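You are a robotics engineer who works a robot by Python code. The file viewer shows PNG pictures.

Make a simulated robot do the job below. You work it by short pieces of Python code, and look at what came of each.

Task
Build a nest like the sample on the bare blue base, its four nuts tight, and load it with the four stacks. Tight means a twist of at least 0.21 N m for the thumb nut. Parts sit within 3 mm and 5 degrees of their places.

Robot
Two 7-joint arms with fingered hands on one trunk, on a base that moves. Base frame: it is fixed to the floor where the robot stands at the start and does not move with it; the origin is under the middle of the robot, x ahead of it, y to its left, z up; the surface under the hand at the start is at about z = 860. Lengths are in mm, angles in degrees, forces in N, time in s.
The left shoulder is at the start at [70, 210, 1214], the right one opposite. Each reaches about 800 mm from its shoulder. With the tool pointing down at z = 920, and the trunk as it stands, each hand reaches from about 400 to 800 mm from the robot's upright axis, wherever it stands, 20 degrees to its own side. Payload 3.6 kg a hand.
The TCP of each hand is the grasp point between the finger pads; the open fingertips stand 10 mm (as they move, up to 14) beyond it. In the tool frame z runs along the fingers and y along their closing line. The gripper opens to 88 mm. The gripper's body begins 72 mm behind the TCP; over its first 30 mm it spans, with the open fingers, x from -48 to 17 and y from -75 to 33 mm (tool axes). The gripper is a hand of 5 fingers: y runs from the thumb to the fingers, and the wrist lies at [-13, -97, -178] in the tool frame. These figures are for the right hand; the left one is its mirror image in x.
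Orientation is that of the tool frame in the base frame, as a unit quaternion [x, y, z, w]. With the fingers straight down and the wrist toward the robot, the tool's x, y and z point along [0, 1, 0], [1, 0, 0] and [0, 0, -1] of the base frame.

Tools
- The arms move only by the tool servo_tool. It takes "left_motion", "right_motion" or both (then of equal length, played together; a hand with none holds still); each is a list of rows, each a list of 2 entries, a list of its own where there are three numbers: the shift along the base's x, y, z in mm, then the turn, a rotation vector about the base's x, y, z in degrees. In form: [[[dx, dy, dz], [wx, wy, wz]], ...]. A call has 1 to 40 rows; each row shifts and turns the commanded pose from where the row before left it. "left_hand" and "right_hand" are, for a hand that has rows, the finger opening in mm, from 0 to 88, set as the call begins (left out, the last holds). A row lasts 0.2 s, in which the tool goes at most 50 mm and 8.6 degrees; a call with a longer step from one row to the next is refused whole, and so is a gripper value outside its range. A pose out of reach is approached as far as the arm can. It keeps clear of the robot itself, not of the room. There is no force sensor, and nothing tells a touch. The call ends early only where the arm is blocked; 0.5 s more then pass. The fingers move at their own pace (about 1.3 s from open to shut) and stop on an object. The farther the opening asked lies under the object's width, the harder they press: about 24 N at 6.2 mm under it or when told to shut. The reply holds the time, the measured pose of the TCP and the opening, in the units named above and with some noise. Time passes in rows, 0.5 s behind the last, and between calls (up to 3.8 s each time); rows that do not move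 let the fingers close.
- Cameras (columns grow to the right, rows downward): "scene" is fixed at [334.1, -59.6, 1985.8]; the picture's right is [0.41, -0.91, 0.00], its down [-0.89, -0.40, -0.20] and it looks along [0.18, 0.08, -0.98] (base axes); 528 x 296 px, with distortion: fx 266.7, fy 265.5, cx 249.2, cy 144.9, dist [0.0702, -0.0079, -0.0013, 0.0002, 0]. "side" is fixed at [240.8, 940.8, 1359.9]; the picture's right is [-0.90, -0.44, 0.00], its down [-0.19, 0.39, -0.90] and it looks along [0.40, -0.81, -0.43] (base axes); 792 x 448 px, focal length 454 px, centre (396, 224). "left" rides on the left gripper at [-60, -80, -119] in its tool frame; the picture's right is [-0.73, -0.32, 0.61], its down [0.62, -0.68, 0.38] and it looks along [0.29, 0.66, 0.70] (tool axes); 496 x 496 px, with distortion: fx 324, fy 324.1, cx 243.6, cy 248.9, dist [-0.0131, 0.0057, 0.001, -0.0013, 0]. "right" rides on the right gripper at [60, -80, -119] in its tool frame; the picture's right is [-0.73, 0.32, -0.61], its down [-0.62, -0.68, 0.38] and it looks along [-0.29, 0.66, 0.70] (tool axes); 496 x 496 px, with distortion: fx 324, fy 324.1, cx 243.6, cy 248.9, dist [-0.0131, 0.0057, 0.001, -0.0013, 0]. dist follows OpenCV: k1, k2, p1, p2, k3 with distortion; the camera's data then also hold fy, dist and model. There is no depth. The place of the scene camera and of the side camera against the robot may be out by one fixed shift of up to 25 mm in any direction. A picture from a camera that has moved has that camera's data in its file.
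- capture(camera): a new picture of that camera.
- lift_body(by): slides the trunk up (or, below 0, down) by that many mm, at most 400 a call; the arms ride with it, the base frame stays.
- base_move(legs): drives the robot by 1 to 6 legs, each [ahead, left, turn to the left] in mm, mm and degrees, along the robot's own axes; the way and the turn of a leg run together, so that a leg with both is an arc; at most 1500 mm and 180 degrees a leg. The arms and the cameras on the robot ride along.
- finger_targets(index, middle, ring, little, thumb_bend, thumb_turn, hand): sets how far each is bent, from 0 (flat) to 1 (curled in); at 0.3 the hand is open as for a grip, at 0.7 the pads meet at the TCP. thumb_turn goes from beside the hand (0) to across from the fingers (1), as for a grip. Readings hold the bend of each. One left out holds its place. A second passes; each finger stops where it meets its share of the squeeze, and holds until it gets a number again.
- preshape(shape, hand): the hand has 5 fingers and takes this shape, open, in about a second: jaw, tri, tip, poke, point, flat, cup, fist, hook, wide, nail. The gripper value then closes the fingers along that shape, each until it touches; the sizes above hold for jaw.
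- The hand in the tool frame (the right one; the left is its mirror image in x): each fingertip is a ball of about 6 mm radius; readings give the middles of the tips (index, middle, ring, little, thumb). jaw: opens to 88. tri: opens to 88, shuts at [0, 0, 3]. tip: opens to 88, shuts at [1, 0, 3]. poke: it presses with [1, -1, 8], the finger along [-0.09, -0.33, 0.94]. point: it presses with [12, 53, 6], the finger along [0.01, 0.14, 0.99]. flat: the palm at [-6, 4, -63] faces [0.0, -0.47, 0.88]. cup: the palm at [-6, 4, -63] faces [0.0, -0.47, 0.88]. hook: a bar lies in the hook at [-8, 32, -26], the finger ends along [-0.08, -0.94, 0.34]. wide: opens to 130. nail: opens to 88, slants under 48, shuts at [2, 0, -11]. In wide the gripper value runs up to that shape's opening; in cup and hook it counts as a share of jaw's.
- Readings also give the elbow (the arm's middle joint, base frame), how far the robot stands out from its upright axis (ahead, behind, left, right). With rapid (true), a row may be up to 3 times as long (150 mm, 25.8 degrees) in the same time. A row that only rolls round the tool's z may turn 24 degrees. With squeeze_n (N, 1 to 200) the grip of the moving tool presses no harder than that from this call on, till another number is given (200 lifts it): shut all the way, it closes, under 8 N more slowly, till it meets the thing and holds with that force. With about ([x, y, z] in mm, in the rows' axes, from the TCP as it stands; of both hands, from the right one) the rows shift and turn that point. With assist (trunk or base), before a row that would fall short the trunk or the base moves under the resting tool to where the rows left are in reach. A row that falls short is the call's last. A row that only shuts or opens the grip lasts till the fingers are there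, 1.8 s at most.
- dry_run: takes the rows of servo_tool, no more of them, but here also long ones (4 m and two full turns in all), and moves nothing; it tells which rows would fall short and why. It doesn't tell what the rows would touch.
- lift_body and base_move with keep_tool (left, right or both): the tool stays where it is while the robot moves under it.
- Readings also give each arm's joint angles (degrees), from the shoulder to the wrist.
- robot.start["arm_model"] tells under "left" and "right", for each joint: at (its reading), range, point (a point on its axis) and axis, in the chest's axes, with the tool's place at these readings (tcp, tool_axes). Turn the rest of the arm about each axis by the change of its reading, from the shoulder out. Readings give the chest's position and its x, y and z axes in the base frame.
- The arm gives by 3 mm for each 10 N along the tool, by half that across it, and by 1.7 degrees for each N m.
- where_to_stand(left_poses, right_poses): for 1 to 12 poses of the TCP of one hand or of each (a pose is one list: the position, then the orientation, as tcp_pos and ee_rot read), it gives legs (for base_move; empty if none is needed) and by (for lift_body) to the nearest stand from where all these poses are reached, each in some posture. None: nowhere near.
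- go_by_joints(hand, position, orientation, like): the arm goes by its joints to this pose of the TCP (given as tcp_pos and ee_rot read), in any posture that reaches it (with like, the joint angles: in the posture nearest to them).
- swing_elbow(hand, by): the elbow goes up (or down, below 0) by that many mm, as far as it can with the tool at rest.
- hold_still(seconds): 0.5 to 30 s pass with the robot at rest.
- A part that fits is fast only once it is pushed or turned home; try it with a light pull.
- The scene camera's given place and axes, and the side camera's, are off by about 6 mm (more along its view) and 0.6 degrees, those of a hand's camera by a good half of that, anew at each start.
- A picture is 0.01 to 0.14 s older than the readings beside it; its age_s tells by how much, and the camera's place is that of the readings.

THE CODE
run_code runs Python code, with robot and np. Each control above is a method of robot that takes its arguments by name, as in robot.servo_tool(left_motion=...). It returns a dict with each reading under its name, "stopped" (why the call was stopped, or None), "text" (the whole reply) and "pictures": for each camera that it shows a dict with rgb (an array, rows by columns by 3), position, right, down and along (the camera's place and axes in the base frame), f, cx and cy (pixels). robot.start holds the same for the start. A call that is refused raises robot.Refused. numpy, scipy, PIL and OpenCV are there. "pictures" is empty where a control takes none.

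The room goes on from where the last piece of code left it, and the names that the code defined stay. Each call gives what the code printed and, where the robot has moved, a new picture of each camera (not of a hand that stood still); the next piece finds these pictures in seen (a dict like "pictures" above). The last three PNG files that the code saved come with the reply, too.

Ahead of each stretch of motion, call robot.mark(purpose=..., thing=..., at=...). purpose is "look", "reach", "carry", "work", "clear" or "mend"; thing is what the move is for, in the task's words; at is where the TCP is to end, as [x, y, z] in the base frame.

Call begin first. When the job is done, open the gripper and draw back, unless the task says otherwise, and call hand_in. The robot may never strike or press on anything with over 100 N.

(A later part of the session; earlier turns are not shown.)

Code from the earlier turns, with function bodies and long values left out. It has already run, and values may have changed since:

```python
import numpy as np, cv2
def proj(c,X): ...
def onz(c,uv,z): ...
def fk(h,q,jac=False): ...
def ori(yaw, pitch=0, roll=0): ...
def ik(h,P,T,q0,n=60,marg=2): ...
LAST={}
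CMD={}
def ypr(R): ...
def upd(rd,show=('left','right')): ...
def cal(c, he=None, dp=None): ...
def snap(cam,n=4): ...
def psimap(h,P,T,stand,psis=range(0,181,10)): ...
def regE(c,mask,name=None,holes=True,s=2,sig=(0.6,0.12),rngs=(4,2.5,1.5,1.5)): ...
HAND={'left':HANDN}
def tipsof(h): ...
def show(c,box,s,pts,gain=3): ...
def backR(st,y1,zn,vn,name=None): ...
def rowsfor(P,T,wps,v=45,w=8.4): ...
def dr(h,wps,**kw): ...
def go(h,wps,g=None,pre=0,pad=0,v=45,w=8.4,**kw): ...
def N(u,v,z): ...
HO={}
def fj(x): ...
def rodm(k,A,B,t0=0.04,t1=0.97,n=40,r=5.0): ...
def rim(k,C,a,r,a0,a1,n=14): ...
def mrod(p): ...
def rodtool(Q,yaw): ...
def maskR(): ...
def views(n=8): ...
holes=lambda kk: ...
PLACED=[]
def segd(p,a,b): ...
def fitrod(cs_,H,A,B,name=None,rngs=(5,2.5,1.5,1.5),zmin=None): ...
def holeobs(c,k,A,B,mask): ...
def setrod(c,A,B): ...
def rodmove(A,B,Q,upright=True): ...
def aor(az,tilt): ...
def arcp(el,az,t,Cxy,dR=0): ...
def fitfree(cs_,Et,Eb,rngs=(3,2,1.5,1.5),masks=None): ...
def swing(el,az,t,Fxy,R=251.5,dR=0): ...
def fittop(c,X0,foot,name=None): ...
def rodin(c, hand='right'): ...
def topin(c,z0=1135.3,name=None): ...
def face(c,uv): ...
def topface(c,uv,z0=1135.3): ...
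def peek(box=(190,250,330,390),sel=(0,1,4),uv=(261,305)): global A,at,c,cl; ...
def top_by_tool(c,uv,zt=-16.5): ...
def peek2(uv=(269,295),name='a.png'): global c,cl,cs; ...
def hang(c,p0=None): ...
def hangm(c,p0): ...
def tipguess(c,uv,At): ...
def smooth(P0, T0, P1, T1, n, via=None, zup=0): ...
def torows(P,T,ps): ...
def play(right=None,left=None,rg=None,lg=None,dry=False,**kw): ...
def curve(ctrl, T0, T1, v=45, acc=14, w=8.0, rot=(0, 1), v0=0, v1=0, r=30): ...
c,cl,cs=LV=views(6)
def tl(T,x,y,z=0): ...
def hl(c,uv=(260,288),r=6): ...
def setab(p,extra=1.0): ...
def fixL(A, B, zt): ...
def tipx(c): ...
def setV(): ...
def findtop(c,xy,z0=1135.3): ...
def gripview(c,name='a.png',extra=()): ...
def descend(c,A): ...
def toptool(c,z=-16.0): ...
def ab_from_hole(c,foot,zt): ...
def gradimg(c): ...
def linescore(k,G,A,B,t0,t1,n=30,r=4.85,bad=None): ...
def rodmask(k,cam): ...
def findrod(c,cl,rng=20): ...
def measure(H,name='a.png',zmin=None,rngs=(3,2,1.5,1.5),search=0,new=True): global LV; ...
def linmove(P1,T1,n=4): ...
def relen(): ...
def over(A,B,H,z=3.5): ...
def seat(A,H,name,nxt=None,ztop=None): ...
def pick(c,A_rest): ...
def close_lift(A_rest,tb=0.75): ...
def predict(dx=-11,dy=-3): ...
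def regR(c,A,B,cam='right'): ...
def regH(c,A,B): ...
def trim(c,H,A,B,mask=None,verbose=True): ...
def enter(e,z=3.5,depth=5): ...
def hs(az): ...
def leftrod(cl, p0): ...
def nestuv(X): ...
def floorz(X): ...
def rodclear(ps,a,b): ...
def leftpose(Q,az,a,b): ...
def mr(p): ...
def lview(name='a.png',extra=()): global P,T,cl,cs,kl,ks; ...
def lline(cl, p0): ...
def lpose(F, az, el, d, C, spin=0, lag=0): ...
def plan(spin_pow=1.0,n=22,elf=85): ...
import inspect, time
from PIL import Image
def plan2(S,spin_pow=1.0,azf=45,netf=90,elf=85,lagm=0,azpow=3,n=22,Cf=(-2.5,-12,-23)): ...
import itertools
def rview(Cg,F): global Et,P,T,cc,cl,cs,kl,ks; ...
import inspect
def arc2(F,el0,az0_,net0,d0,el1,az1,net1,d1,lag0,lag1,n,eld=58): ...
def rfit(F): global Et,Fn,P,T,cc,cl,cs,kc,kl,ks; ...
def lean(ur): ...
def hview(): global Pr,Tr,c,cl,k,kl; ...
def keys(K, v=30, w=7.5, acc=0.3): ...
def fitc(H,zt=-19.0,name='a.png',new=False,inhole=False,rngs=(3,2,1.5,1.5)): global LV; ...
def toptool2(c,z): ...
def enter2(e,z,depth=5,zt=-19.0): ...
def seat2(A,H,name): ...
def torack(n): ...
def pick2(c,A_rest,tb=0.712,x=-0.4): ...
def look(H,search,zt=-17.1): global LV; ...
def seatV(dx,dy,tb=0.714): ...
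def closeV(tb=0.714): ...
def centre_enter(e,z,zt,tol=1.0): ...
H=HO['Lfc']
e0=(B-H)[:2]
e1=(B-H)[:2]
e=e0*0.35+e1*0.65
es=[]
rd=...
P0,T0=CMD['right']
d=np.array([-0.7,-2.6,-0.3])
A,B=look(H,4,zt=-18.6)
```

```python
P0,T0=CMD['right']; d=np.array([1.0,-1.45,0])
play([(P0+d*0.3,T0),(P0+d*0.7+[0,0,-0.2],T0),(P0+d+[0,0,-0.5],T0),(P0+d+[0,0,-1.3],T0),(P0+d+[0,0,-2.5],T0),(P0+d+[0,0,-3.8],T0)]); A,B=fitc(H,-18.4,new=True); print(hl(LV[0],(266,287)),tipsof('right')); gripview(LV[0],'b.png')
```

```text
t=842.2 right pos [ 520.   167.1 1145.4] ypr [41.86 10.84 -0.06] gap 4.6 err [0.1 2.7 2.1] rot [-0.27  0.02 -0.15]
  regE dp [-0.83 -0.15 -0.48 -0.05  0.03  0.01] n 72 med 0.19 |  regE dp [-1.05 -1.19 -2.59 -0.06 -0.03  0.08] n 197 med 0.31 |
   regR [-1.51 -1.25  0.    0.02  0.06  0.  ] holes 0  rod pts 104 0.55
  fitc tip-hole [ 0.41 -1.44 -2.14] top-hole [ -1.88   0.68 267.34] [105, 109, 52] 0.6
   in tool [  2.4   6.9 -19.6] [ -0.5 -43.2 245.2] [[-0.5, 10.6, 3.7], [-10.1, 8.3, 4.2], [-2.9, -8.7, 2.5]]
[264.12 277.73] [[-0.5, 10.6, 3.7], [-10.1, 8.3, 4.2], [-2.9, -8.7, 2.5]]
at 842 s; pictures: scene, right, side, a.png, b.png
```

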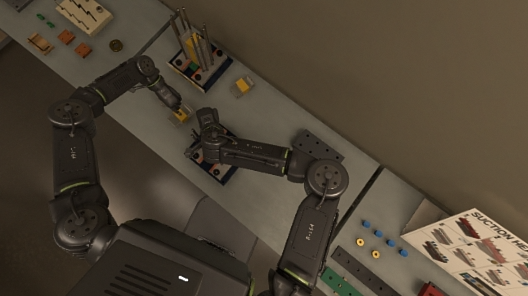

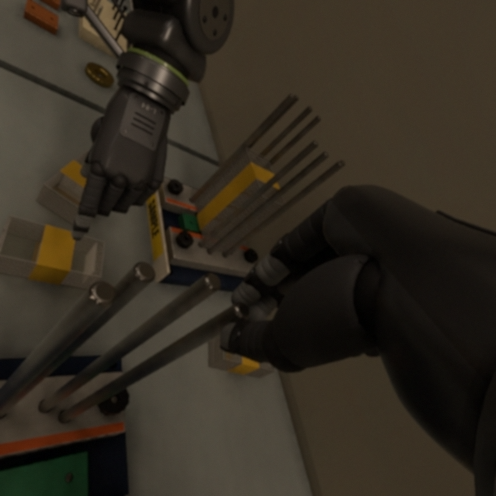

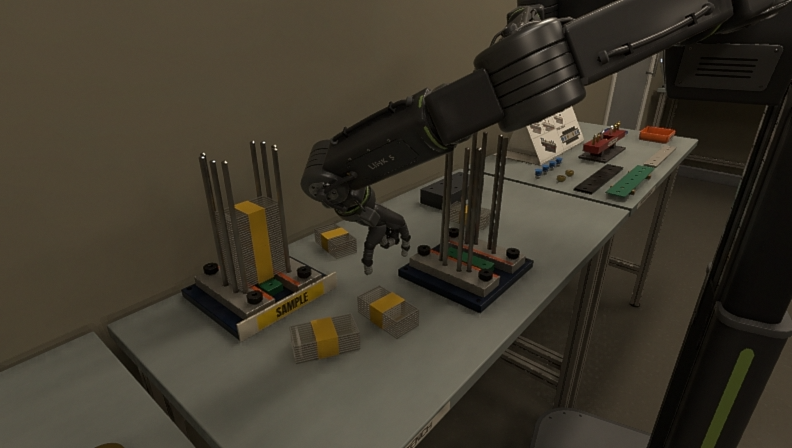

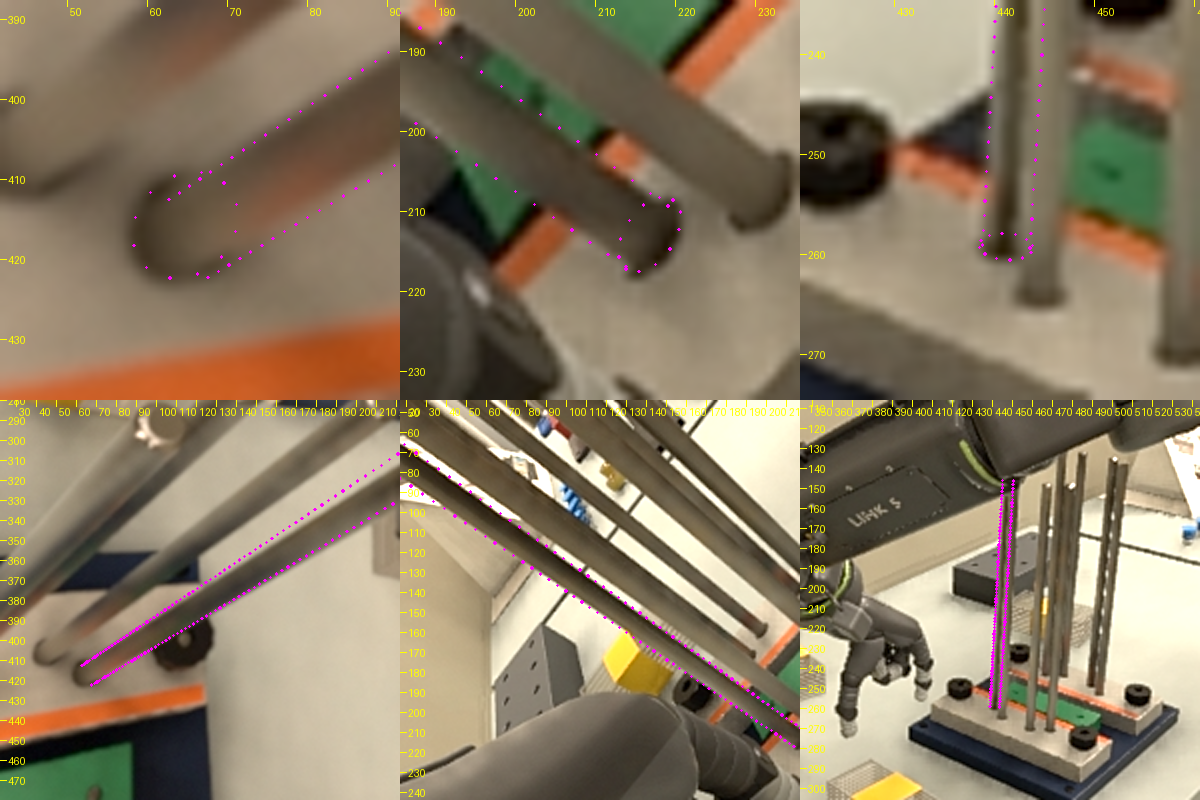

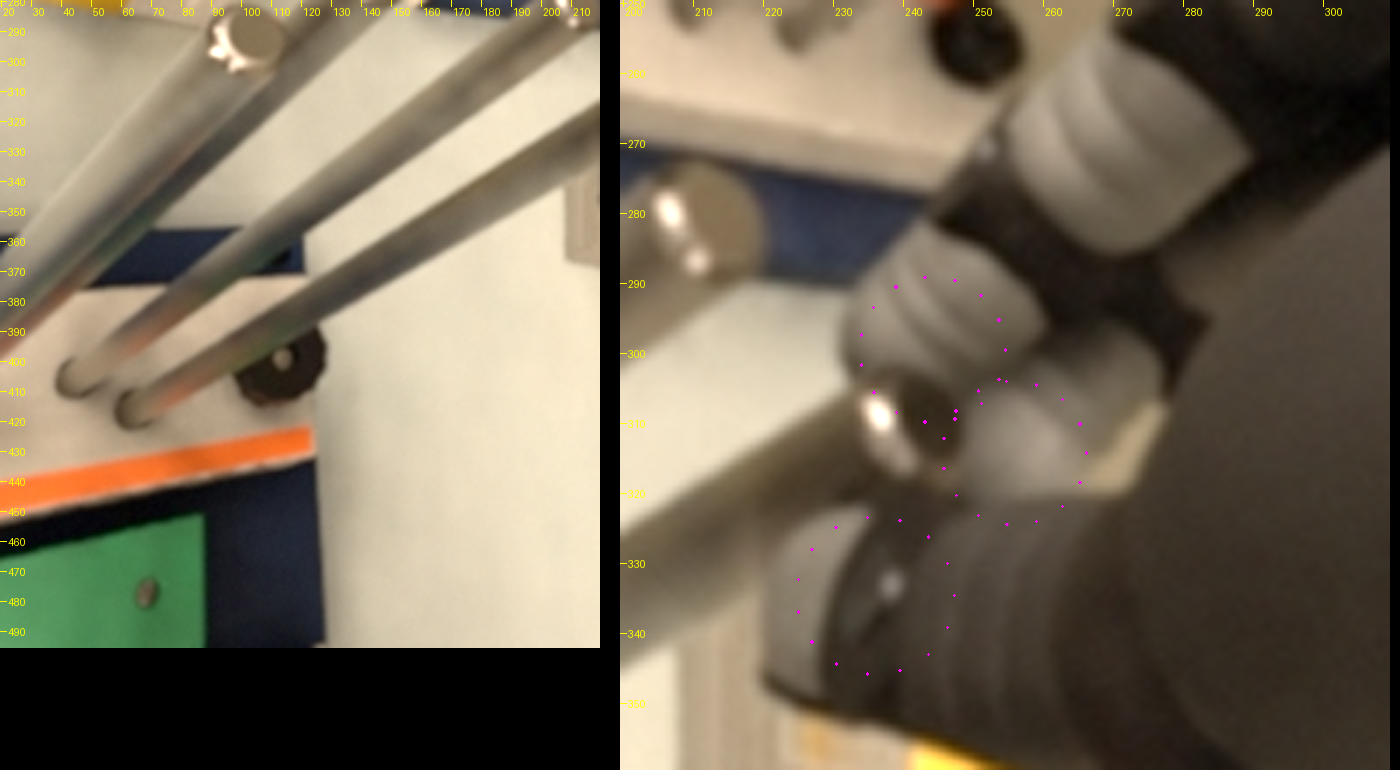

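```python
PLACED.append('Lfc')
P0,T0=CMD['right']; dy=tl(ori(ypr(T0)[0]),-0.3,3.0)
robot.mark(purpose='clear',thing='rod',at=(P0+dy+[0,0,30]).round(0).tolist())
rd=robot.finger_targets(thumb_bend=0.60,hand='right'); upd(rd,[])
play([(P0+dy+[0,0,5],T0),(P0+dy+[0,0,18],T0),(P0+dy+[0,0,30],T0)])
c=snap('right',6); regE(c,HAND['right'],sig=(1.5,0.2),rngs=(3,2,1.5,1.5)); k=cal(c)
pts=[proj(k,HO[n]+[0,0,249.2]) for n in PLACED]
show(c,(50,270,250,400),6,pts,gain=3).save('b.png'); print(tipsof('right'))
cs=snap('side',8); ks=cal(cs); show(cs,(420,110,540,310),5,[proj(ks,HO[n]+[0,0,249.2]) for n in PLACED],gain=2.2).save('a.png')
```

```text
t=844.5 right pos [ 520.9  167.5 1177.1] ypr [41.85 10.88 -0.17] gap 12.9 err [-1.4  1.3  3.8] rot [-0.32 -0.08 -0.16]
  regE dp [-0.34  0.16 -4.6   0.07  0.12 -0.05] n 63 med 0.39
[[-0.3, 10.0, 3.8], [-10.1, 8.3, 4.2], [-2.5, -17.2, 1.7]]
at 845 s; pictures: scene, right, side, b.png, a.png
```

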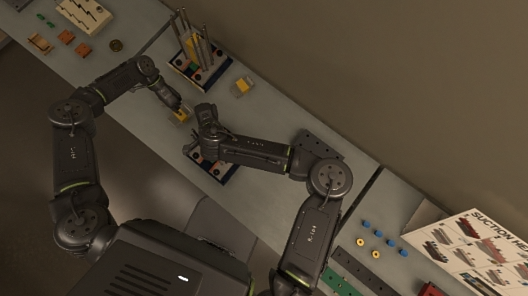

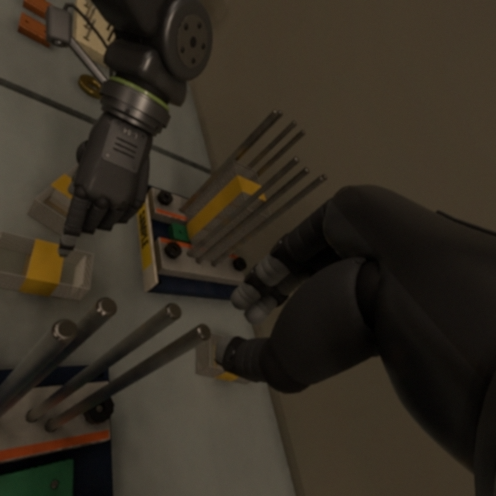

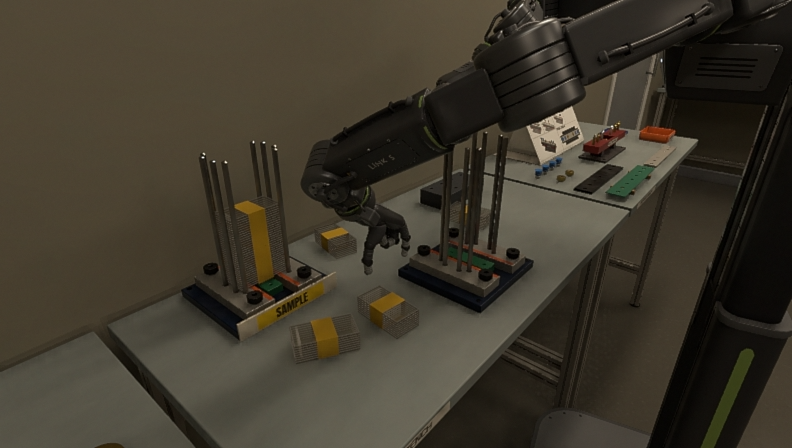

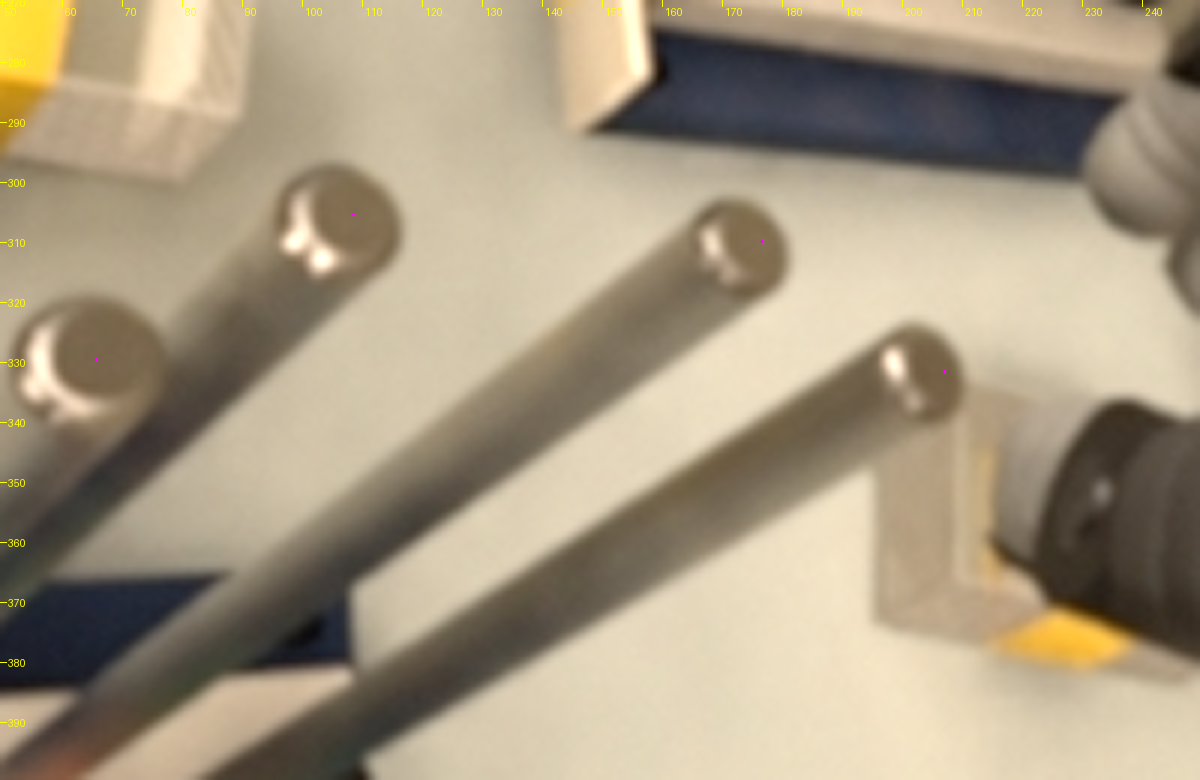

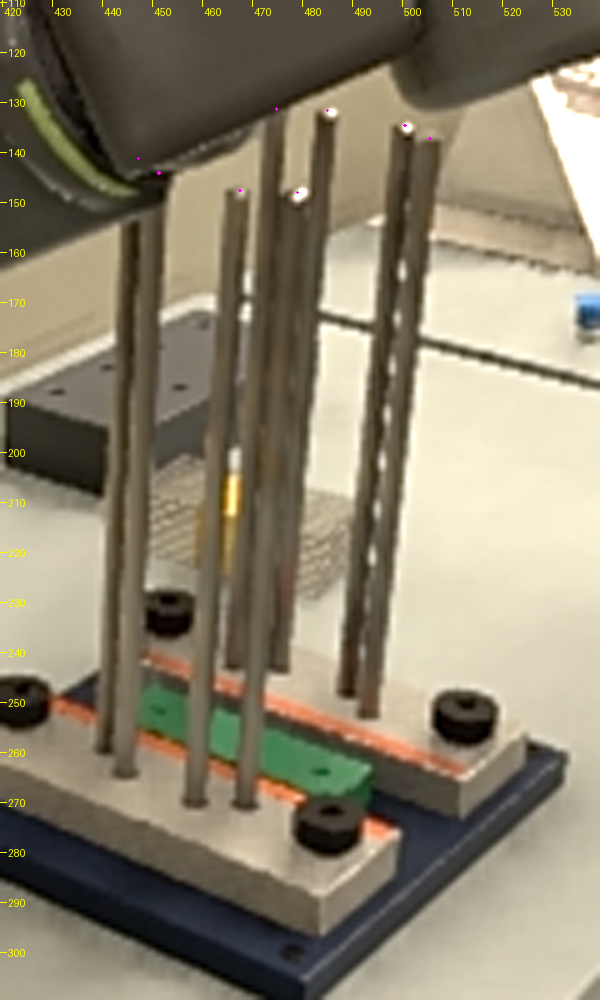

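```python
rd=LAST['rd']; print({k_:rd[k_] for k_ in ('robot x, y, heading','stands out','chest position','trunk travel left (down, up)','left_joint angles','right_joint angles','left_elbow','right_elbow')})
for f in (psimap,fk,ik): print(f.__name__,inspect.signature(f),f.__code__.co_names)
for h in ('left','right'):
    for z in (1190,1050,920):
        print(h,z,psimap(h,np.array([476.,130,z]),ori(-14.3),(79,2,0,185)))
```

```text
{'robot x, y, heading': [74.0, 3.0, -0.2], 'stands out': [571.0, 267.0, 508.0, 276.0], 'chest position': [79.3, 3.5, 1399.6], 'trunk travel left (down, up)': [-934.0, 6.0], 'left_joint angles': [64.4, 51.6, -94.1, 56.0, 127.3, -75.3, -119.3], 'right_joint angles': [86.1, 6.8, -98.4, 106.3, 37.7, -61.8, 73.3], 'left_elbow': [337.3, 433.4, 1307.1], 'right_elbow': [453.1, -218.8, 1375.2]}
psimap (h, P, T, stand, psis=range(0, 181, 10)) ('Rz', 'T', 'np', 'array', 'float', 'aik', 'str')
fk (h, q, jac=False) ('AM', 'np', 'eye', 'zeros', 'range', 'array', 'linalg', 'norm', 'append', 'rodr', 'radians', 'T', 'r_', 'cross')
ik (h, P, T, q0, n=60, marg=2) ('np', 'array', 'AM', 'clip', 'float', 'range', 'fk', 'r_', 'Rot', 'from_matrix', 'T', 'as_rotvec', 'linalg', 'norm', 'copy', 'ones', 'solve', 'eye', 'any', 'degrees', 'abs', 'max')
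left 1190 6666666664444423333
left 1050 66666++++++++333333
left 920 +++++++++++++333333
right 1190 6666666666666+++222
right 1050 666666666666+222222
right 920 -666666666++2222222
at 845 s; pictures: none, as the robot has not moved
```

```python
YN=-14.3
def nestP(h,z,off=13):  # TCP over the nest, hand centred between the rods
    T=ori(YN); return np.array([476.3,130.6,z])+T[:,0]*(off if h=='right' else -off)
POS={'left':[('S1',np.array([610,462,882.]),ori(-44)),('S2',np.array([555,345,882.]),ori(-110))]+[('n%d'%z,nestP('left',z),ori(YN)) for z in (1190,1100,1000,920)],
     'right':[('S4',np.array([550,-112,882.]),ori(84)),('S3',np.array([784,165,882.]),ori(66))]+[('n%d'%z,nestP('right',z),ori(YN)) for z in (1190,1100,1000,920)]}
t0=time.time()
for st in [(79,130,0,185),(110,130,0,185),(79,200,0,185),(120,220,0,185),(120,220,-14,185),(150,300,-14,185),(120,300,0,185),(60,60,0,185),(20,0,0,185),(100,130,-14,185),(100,130,14,185)]:
    print(st)
    for h in POS: print('  ',h[0],' '.join(n+':'+psimap(h,P,T,st,range(0,181,15)) for n,P,T in POS[h]))
print(time.time()-t0)
```

```text
(79, 130, 0, 185)
   l S1:---------+-33 S2:6666------333 n1190:6666666-++++3 n1100:6666666--++33 n1000:-6666+++++333 n920:----+++++3333
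   r S4:66+++++---333 S3:              n1190:666666666+++2 n1100:666666666++22 n1000:66666666++332 n920:-666666++3333
(110, 130, 0, 185)
   l S1:---------+333 S2:6666------333 n1190:66666666+++++ n1100:66666666-++32 n1000:-66666++++333 n920:-----++++3333
   r S4:666++++---333 S3:              n1190:666666666+++2 n1100:666666666++22 n1000:66666666++322 n920:-6666666+3333
(79, 200, 0, 185)
   l S1:-----+++-+333 S2:666-------333 n1190:66666666-+++2 n1100:6666666--++22 n1000:+66666--++322 n920:----+++++3333
   r S4:666+++++--+33 S3:              n1190:666666666+++3 n1100:666666666++33 n1000:66666666++333 n920:--66666++3333
(120, 220, 0, 185)
   l S1:----++++++331 S2:666-------332 n1190:66666666-+++2 n1100:66666666-+222 n1000:6666666-++222 n920:----+++++3322
   r S4:6666++++--+33 S3:              n1190:6666666664443 n1100:666666666+333 n1000:6666666663333 n920:--666666+3333
(120, 220, -14, 185)
   l S1:----++++++331 S2:666-------331 n1190:66666666-+++2 n1100:66666666--+22 n1000:66666666-+332 n920:++6666+-+3333
   r S4:666+++++--333 S3:              n1190:66666666++++2 n1100:66666666+++22 n1000:66666666++332 n920:--66666++3333
(150, 300, -14, 185)
   l S1:--++++++--331 S2:666----++-332 n1190:666666666-+22 n1100:66666666-+222 n1000:66666666-2222 n920:+666666-+2222
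   r S4:6666++++--+33 S3:              n1190:6666666644443 n1100:66666666++333 n1000:66666666+3333 n920:------+++3333
(120, 300, 0, 185)
   l S1:+++++++++-332 S2:66-----+--333 n1190:66666666-+222 n1100:6666666-+2222 n1000:666666-+22222 n920:----++++22222
   r S4:6666++++--+33 S3:              n1190:6666666644433 n1100:6666666663333 n1000:-666666663333 n920:------+++3333
(60, 60, 0, 185)
   l S1:              S2:              n1190:6666666++++33 n1100:666666--++333 n1000:--+++++++3333 n920:---++++++3333
   r S4:6++++++---333 S3:              n1190:666666666++22 n1100:66666666+++22 n1000:66666666++222 n920:-666666++3333
(20, 0, 0, 185)
   l S1:              S2:              n1190:666666-+++333 n1100:66666--++3333 n1000:+++++++++3333 n920:+++++++++3333
   r S4:+++++++---333 S3:              n1190:666666666+222 n1100:66666666++222 n1000:6666666++2222 n920:2---++++22332
(100, 130, -14, 185)
   l S1:---------+-33 S2:6666------333 n1190:6666666644443 n1100:66666666-+333 n1000:+6666666+3333 n920:------+++3333
   r S4:66+++++---333 S3:              n1190:666666666++22 n1100:66666666++222 n1000:66666666+2222 n920:-66666+++2222
(100, 130, 14, 185)
   l S1:-----++--+333 S2:6666------333 n1190:6666666--+++2 n1100:666666---++22 n1000:--66++++++222 n920:----+++++3333
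   r S4:666+++++---33 S3:              n1190:666666666+++3 n1100:666666666++33 n1000:6666666663333 n920:66666666+3333
1.2605259418487549
at 845 s; pictures: none, as the robot has not moved
```

```python
PIT=10
def nestP(h,z,off=12):
    T=ori(YN); return np.array([476.3,130.6,z])+T[:,0]*(off if h=='right' else -off)
POS={'left':[('S1',np.array([610,462,880.]),ori(-44,PIT)),('S2',np.array([555,345,880.]),ori(-110,PIT))]+[('n%d'%z,nestP('left',z),ori(YN,PIT)) for z in (1190,1100,1000,920)],
     'right':[('S4',np.array([550,-112,880.]),ori(84,PIT)),('S3',np.array([784,165,880.]),ori(66,PIT))]+[('n%d'%z,nestP('right',z),ori(YN,PIT)) for z in (1190,1100,1000,920)]}
for st in [(79,130,0,185),(100,150,0,185),(79,170,0,185),(79,200,0,185),(100,200,0,185),(70,200,-10,185),(60,240,-14,185),(60,150,0,145),(79,60,0,185),(79,2,0,185),(60,120,-14,185)]:
    print(st)
    for h in POS: print('  ',h[0],' '.join(n+':'+psimap(h,P,T,st,range(0,181,15)) for n,P,T in POS[h]))
for st in [(130,200,0,30),(150,200,0,50),(110,200,10,30),(100,150,14,30),(79,200,0,-30),(79,170,14,0),(160,220,0,80)]:
    print(st,psimap('right',*POS['right'][1][1:],st,range(0,181,15)))
```

```text
(79, 130, 0, 185)
   l S1:--------++-33 S2:666666----+33 n1190:66666666-+++2 n1100:66666666-++32 n1000:------+++3333 n920:-------++3333
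   r S4:666++++--+-33 S3:              n1190:6666666666++2 n1100:6666666666+22 n1000:666666666+322 n920:-666666663333
(100, 150, 0, 185)
   l S1:--------++-33 S2:66666-----333 n1190:66666666-+++2 n1100:666666666-+22 n1000:---66666+3332 n920:-------++3333
   r S4:666++++--+-33 S3:              n1190:6666666666++2 n1100:6666666666+22 n1000:6666666666322 n920:-666666663333
(79, 170, 0, 185)
   l S1:--------+--33 S2:66666-----333 n1190:66666666-+++2 n1100:66666666--+22 n1000:---6666+++332 n920:------+++3333
   r S4:666++++---+33 S3:              n1190:6666666666++2 n1100:6666666666+22 n1000:6666666663332 n920:--66666663333
(79, 200, 0, 185)
   l S1:--------+-333 S2:6666------333 n1190:66666666--++2 n1100:66666666--+22 n1000:-+-6666+-+322 n920:------+++3333
   r S4:6666++++--+33 S3:              n1190:666666666+++3 n1100:6666666666+32 n1000:-666666663333 n920:--66666663333
(100, 200, 0, 185)
   l S1:--------+-333 S2:6666------333 n1190:666666666-++2 n1100:66666666--+22 n1000:++666666-+222 n920:------+++3333
   r S4:6666++++--+33 S3:              n1190:6666666666++2 n1100:6666666666+32 n1000:6666666666333 n920:--66666663333
(70, 200, -10, 185)
   l S1:--------++-33 S2:6666------+33 n1190:666666666-++2 n1100:666666666-+32 n1000:++666666-3333 n920:------+++3333
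   r S4:              S3:              n1190:666666666+++2 n1100:666666666++22 n1000:-66666666+332 n920:---66666+3333
(60, 240, -14, 185)
   l S1:-----+--+++33 S2:6666------333 n1190:666666666-++2 n1100:666666666-+32 n1000:++666666-+333 n920:------+++3333
   r S4:              S3:              n1190:666666666+++2 n1100:666666666++32 n1000:--666666++333 n920:------+++3333
(60, 150, 0, 145)
   l S1:---------+333 S2:666666----333 n1190:66666666-++++ n1100:66666666-+++2 n1000:--66666+++332 n920:------+++3333
   r S4:666++++--+333 S3:              n1190:666666666++++ n1100:666666666+++2 n1000:666666666+332 n920:-666666663333
(79, 60, 0, 185)
   l S1:--+++++--++-3 S2:              n1190:6666666444433 n1100:6666666+++333 n1000:-------++3333 n920:---------3333
   r S4:66+++++--+333 S3:              n1190:6666666666+22 n1100:666666666+222 n1000:6666666662222 n920:-6666666+2232
(79, 2, 0, 185)
   l S1:              S2:              n1190:6666664444333 n1100:6666+++++2333 n1000:+--------3333 n920:+--------3333
   r S4:6+++++---+333 S3:              n1190:6666666666222 n1100:6666666662222 n1000:6666666622222 n920:-666666222222
(60, 120, -14, 185)
   l S1:---------+-33 S2:666666----+33 n1190:6666666644433 n1100:6666666663333 n1000:-----66663333 n920:--------+3333
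   r S4:              S3:              n1190:666666666++22 n1100:666666666+222 n1000:-6666666+2222 n920:---6666+22222
(130, 200, 0, 30) +++++++--+333
(150, 200, 0, 50) ++++++---+333
(110, 200, 10, 30) ++++++---+332
(100, 150, 14, 30) ++++++---+332
(79, 200, 0, -30)              
(79, 170, 14, 0) ++++++---+332
(160, 220, 0, 80) ++++++---+333
at 845 s; pictures: none, as the robot has not moved
```

```python
def score(h,names,st,pit):
    ps=[(P,T) for n,P,T in POS[h] if n in names]; sc=[]
    for P,T in ps:
        y=ypr(T)[0]; m=psimap(h,P,ori(y,pit),st,range(30,166,15)); s=m.count('+')+0.4*m.count('-'); sc.append(s)
        if s==0: return 0,sc
    return min(sc)+0.05*sum(sc),sc
t0=time.time(); RES={}
for h,names in (('left',('S1','S2','n1190','n1100','n1000','n920')),('right',('S4','n1190','n1100','n1000','n920'))):
    R_=[]
    for st in itertools.product((-40,-10,20,50,80),range(60,341,40),(-20,-10,0,10),(185,135,85)):
        for pit in (6,):
            s,sc=score(h,names,st,pit); R_.append((round(s,2),st,pit,sc))
    R_.sort(reverse=True); RES[h]=R_
    for r in R_[:12]: print(h,r)
print(time.time()-t0)
```

```text
left (4.29, (-10, 340, -20, 185), 6, [7.4, 4.800000000000001, 3.4, 2.8, 5.6, 5.8])
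left (4.13, (20, 300, -10, 185), 6, [6.2, 3.2, 3.4, 2.8, 5.2, 5.8])
left (4.08, (-10, 300, -10, 135), 6, [6.2, 2.8000000000000003, 3.8, 2.8, 3.2, 6.8])
left (4.07, (-10, 340, -10, 85), 6, [6.8, 2.8000000000000003, 3.4, 2.8, 2.8, 6.8])
left (4.06, (20, 300, -10, 135), 6, [6.8, 2.8000000000000003, 2.8, 2.8, 3.2, 6.8])
left (4.04, (20, 260, -10, 185), 6, [6.0, 3.2, 2.8, 2.8, 4.8, 5.2])
left (4.04, (20, 220, -10, 185), 6, [4.2, 3.8000000000000003, 3.4, 2.8, 5.4, 5.2])
left (4.02, (20, 260, 0, 135), 6, [5.0, 2.8000000000000003, 3.8, 2.8, 3.2, 6.8])
left (3.92, (-40, 340, -20, 135), 6, [6.2, 4.2, 3.8, 2.8, 2.6, 6.8])
left (3.84, (50, 100, 0, 135), 6, [4.2, 2.6, 4.4, 3.4, 5.0, 5.2])
left (3.81, (-10, 180, -10, 135), 6, [4.2, 2.6, 2.8, 2.8, 5.0, 6.8])
left (3.66, (-10, 300, -10, 85), 6, [6.8, 2.4000000000000004, 2.8, 3.8, 3.2, 6.2])
right (3.99, (-10, 100, 0, 135), 6, [6.8, 3.0, 4.0, 3.0, 3.0])
right (3.94, (-40, 60, 0, 85), 6, [6.8, 3.0, 3.0, 3.0, 3.0])
right (3.91, (20, 140, -10, 85), 6, [5.2, 3.0, 4.0, 3.0, 3.0])
right (3.91, (-40, 100, 0, 85), 6, [5.2, 3.0, 4.0, 3.0, 3.0])
right (3.89, (50, 180, -10, 135), 6, [5.8, 3.0, 3.0, 3.0, 3.0])
right (3.89, (20, 180, -10, 85), 6, [4.8, 3.0, 4.0, 3.0, 3.0])
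right (2.94, (-10, 140, 0, 135), 6, [7.8, 3.0, 3.0, 2.0, 3.0])
right (2.89, (-10, 100, -10, 85), 6, [6.8, 3.0, 3.0, 2.0, 3.0])
right (2.86, (80, 180, -10, 185), 6, [7.8, 3.0, 2.0, 2.0, 2.4])
right (2.86, (20, 100, 0, 185), 6, [7.2, 3.0, 2.0, 2.0, 3.0])
right (2.86, (-40, 60, 10, 135), 6, [7.2, 3.0, 2.0, 2.0, 3.0])
right (2.84, (20, 100, -10, 135), 6, [6.8, 3.0, 3.0, 2.0, 2.0])
20.956223011016846
at 845 s; pictures: none, as the robot has not moved
```

```python
out=[]
for st in itertools.product((0,20,40,60),(120,150,180,210),(-14,-7,0),(160,135,110,85)):
    a,sa=score('left',('S1','S2','n1190','n1100','n1000','n920'),st,6); b,sb=score('right',('S4','n1190','n1100','n1000','n920'),st,6)
    out.append((round(min(a,b)+0.2*(a+b),2),st,np.round(sa,1).tolist(),np.round(sb,1).tolist()))
out.sort(reverse=True)
for o in out[:10]: print(o)
for st in [out[0][1],out[1][1]]:
    print(st)
    for h in POS: print('  ',h[0],' '.join(n+':'+psimap(h,P,ori(ypr(T)[0],6),st,range(0,181,10)) for n,P,T in POS[h]))
```

```text
(5.51, (20, 150, -7, 135), [4.2, 3.0, 2.8, 2.8, 4.0, 5.8], [6.8, 3.0, 4.0, 3.0, 3.0])
(4.53, (0, 180, -7, 85), [4.4, 2.0, 3.8, 2.8, 2.2, 7.4], [4.8, 3.0, 4.0, 3.0, 3.0])
(4.47, (20, 210, -7, 85), [5.6, 2.0, 2.8, 3.4, 2.8, 5.0], [3.8, 4.0, 4.0, 3.0, 3.0])
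(4.47, (20, 150, -7, 110), [3.8, 2.0, 3.8, 2.8, 2.2, 6.8], [5.8, 3.0, 4.0, 3.0, 3.0])
(4.35, (40, 150, -7, 135), [3.8, 2.0, 3.4, 2.8, 2.4, 5.2], [5.2, 3.0, 3.0, 3.0, 3.0])
(4.26, (0, 120, -7, 110), [4.2, 1.8, 3.4, 1.8, 4.4, 6.4], [6.2, 3.0, 3.0, 3.0, 3.0])
(4.21, (20, 180, -7, 110), [4.4, 2.0, 3.4, 2.8, 1.8, 6.8], [4.8, 3.0, 4.0, 3.0, 3.0])
(4.1, (40, 150, -7, 160), [4.2, 3.0, 3.4, 2.8, 4.0, 5.2], [6.2, 3.0, 2.0, 2.0, 2.0])
(4.05, (40, 210, -7, 110), [5.0, 2.4, 2.8, 3.4, 2.8, 5.4], [4.8, 3.0, 4.0, 2.0, 2.0])
(4.05, (40, 210, -14, 85), [5.6, 2.0, 3.4, 3.4, 2.4, 1.8], [3.8, 4.0, 4.0, 3.0, 3.0])
(20, 150, -7, 135)
   l S1:-------------++-333 S2:66666666-------+333 n1190:66666666666--++++33 n1100:6666666666---+++333 n1000:-6666666+++++++3333 n920:------++++++++33333
   r S4:666++++++++---+3333 S3:                    n1190:6666666666666+++++2 n1100:666666666666+++++22 n1000:666666666666++++322 n920:--66666666++++33333
(0, 180, -7, 85)
   l S1:---------+---+-3311 S2:66666666-------3331 n1190:66666666666---++++3 n1100:6666666666---++++33 n1000:666666666----++3333 n920:-----++++++++++3333
   r S4:666666++++++--+3333 S3:                    n1190:6666666666666++++++ n1100:666666666666++++++3 n1000:666666666666++++333 n920:-6666666666++++3333
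at 845 s; pictures: none, as the robot has not moved
```

```python
cl=snap('left',12); regE(cl,HAND['left'],sig=(1.5,0.15)); kl=cal(cl)
show(cl,(240,255,440,430),6,[],gain=3).save('a.png')
c=snap('right',12); regE(c,HAND['right'],sig=(1.0,0.1),rngs=(3,2,1.5,1.5)); k=cal(c)
show(c,(120,100,340,310),5,[],gain=3).save('b.png')
cs=snap('side',12); ks=cal(cs); show(cs,(180,130,430,370),5,[],gain=2.2).save('c.png')
```

```text
regE dp [-1.02 -0.71 -2.31 -0.08 -0.04  0.11] n 196 med 0.3
  regE dp [-1.46  0.29 -2.02  0.03  0.09 -0.02] n 63 med 0.41
at 845 s; pictures: a.png, b.png, c.png
```

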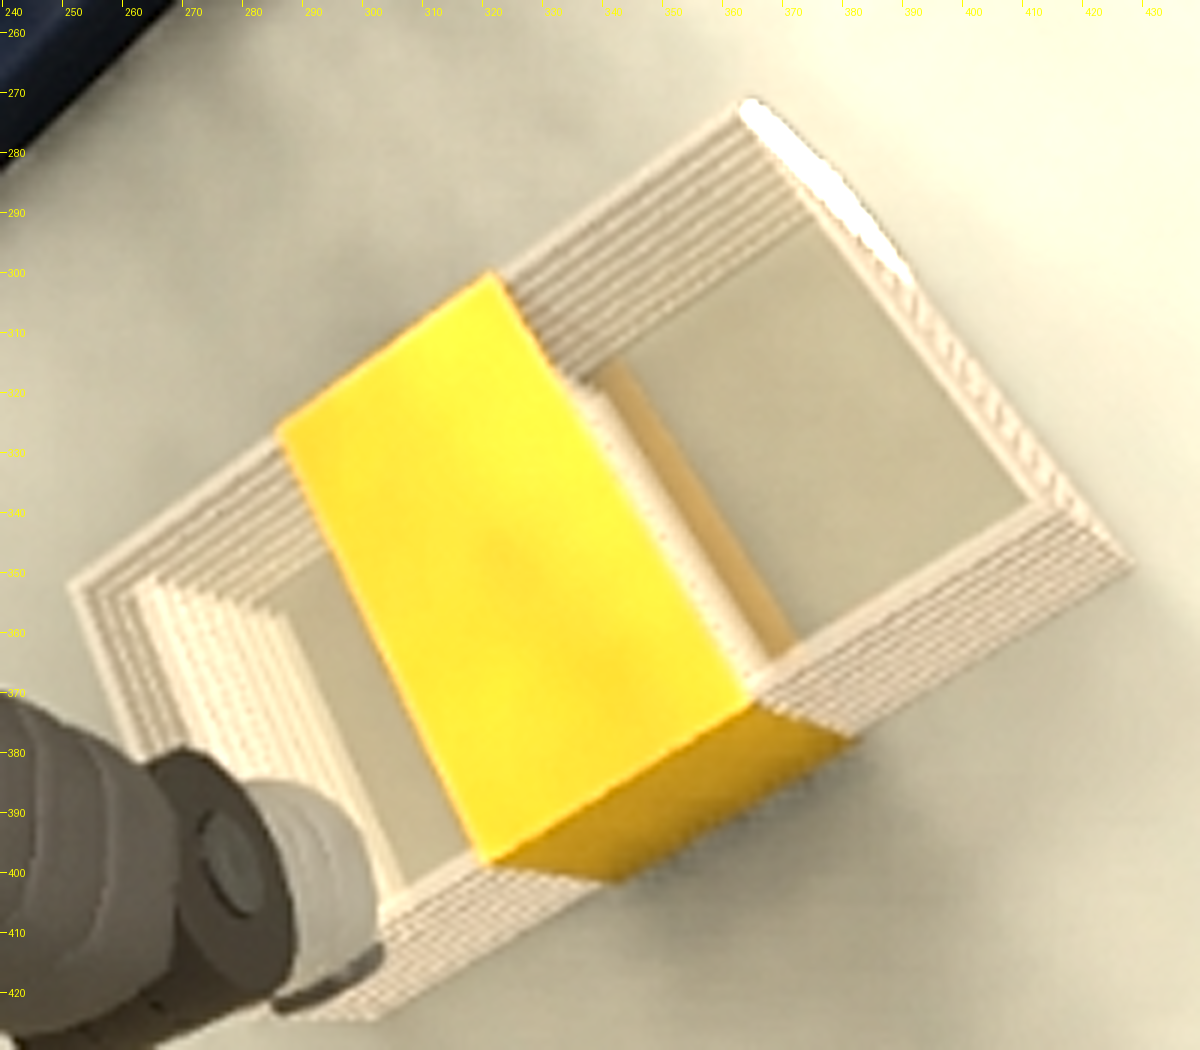

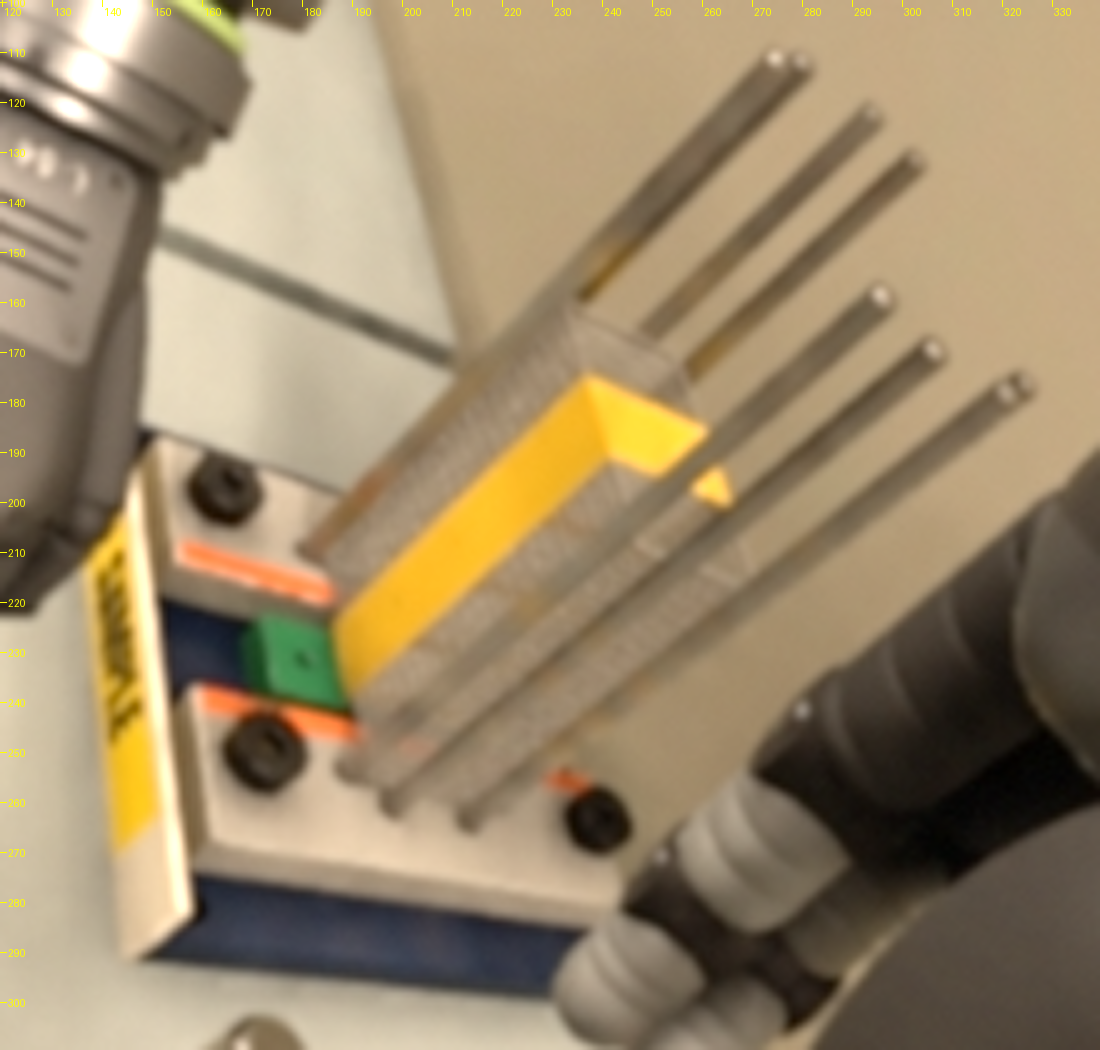

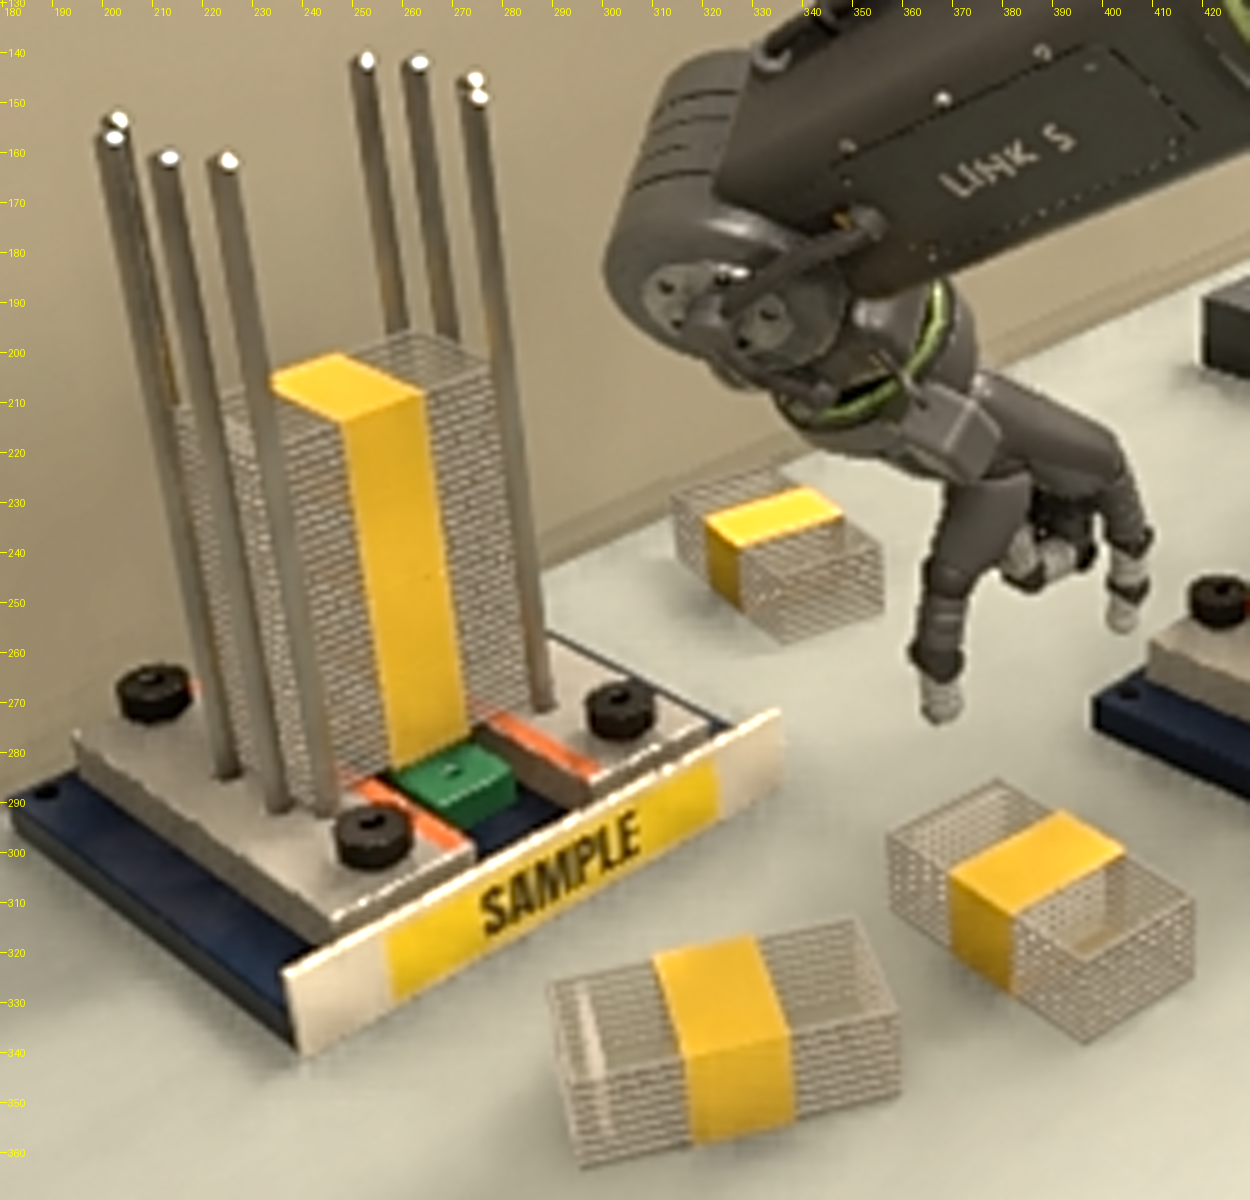

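```python
def q(uv,z,kk=None): return onz(kl if kk is None else kk,uv,z).round(1)
for zt in (894,895.5,897):
    C=[q(u,zt) for u in ((363.8,271.0),(417.0,339.0),(251.0,352.3))]; Bn=[q(u,zt) for u in ((321.8,299.8),(366.5,371.3),(320.3,398.6),(285.5,326.3))]
    print(zt,C,np.linalg.norm(C[0]-C[1]).round(1),np.linalg.norm(C[0]-C[2]).round(1),[np.linalg.norm(Bn[i]-Bn[(i+1)%4]).round(1) for i in range(4)])
print('bottom',q((429.0,349.0),860),q((383.0,377.6),860),q((342.5,402.0),860),q((303,424.6),860))
cs=snap('side',24); ks=cal(cs); cc=snap('scene',24); kc=cal(cc)
W_=Image.new('RGB',(1600,1000))
W_.paste(show(cs,(205,185,290,295),9,[],gain=2.4),(0,0)); W_.paste(show(cs,(308,218,362,263),14,[],gain=2.4),(800,0)); W_.save('a.png')
W_=Image.new('RGB',(1600,800))
for i,X in enumerate(([784,165,890],[550,-112,890],[825,385,1040])):
    u=proj(kc,np.array(X,float)).astype(int); W_.paste(show(cc,(u[0]-16,u[1]-16,u[0]+16,u[1]+16),16,[],gain=2.2),(530*i,0))
W_.save('b.png')
c=snap('right',24); show(c,(185,325,260,395),12,[],gain=3).save('c.png')
```

```text
894 [array([495.2, 339.8, 894. ]), array([513.4, 390.6, 894. ]), array([594. , 303.1, 894. ])] 54.0 105.4 [np.float64(55.6), np.float64(34.8), np.float64(55.0), np.float64(34.2)]
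895.5 [array([495.4, 340.6, 895.5]), array([513.5, 391. , 895.5]), array([593.4, 304.1, 895.5])] 53.6 104.6 [np.float64(55.2), np.float64(34.6), np.float64(54.6), np.float64(34.0)]
897 [array([495.5, 341.3, 897. ]), array([513.5, 391.4, 897. ]), array([592.9, 305.2, 897. ])] 53.2 103.9 [np.float64(54.9), np.float64(34.4), np.float64(54.2), np.float64(33.7)]
bottom [513.7 390.4 860. ] [547.2 378.6 860. ] [579. 367. 860.] [612.3 354.2 860. ]
at 845 s; pictures: a.png, b.png, c.png
```

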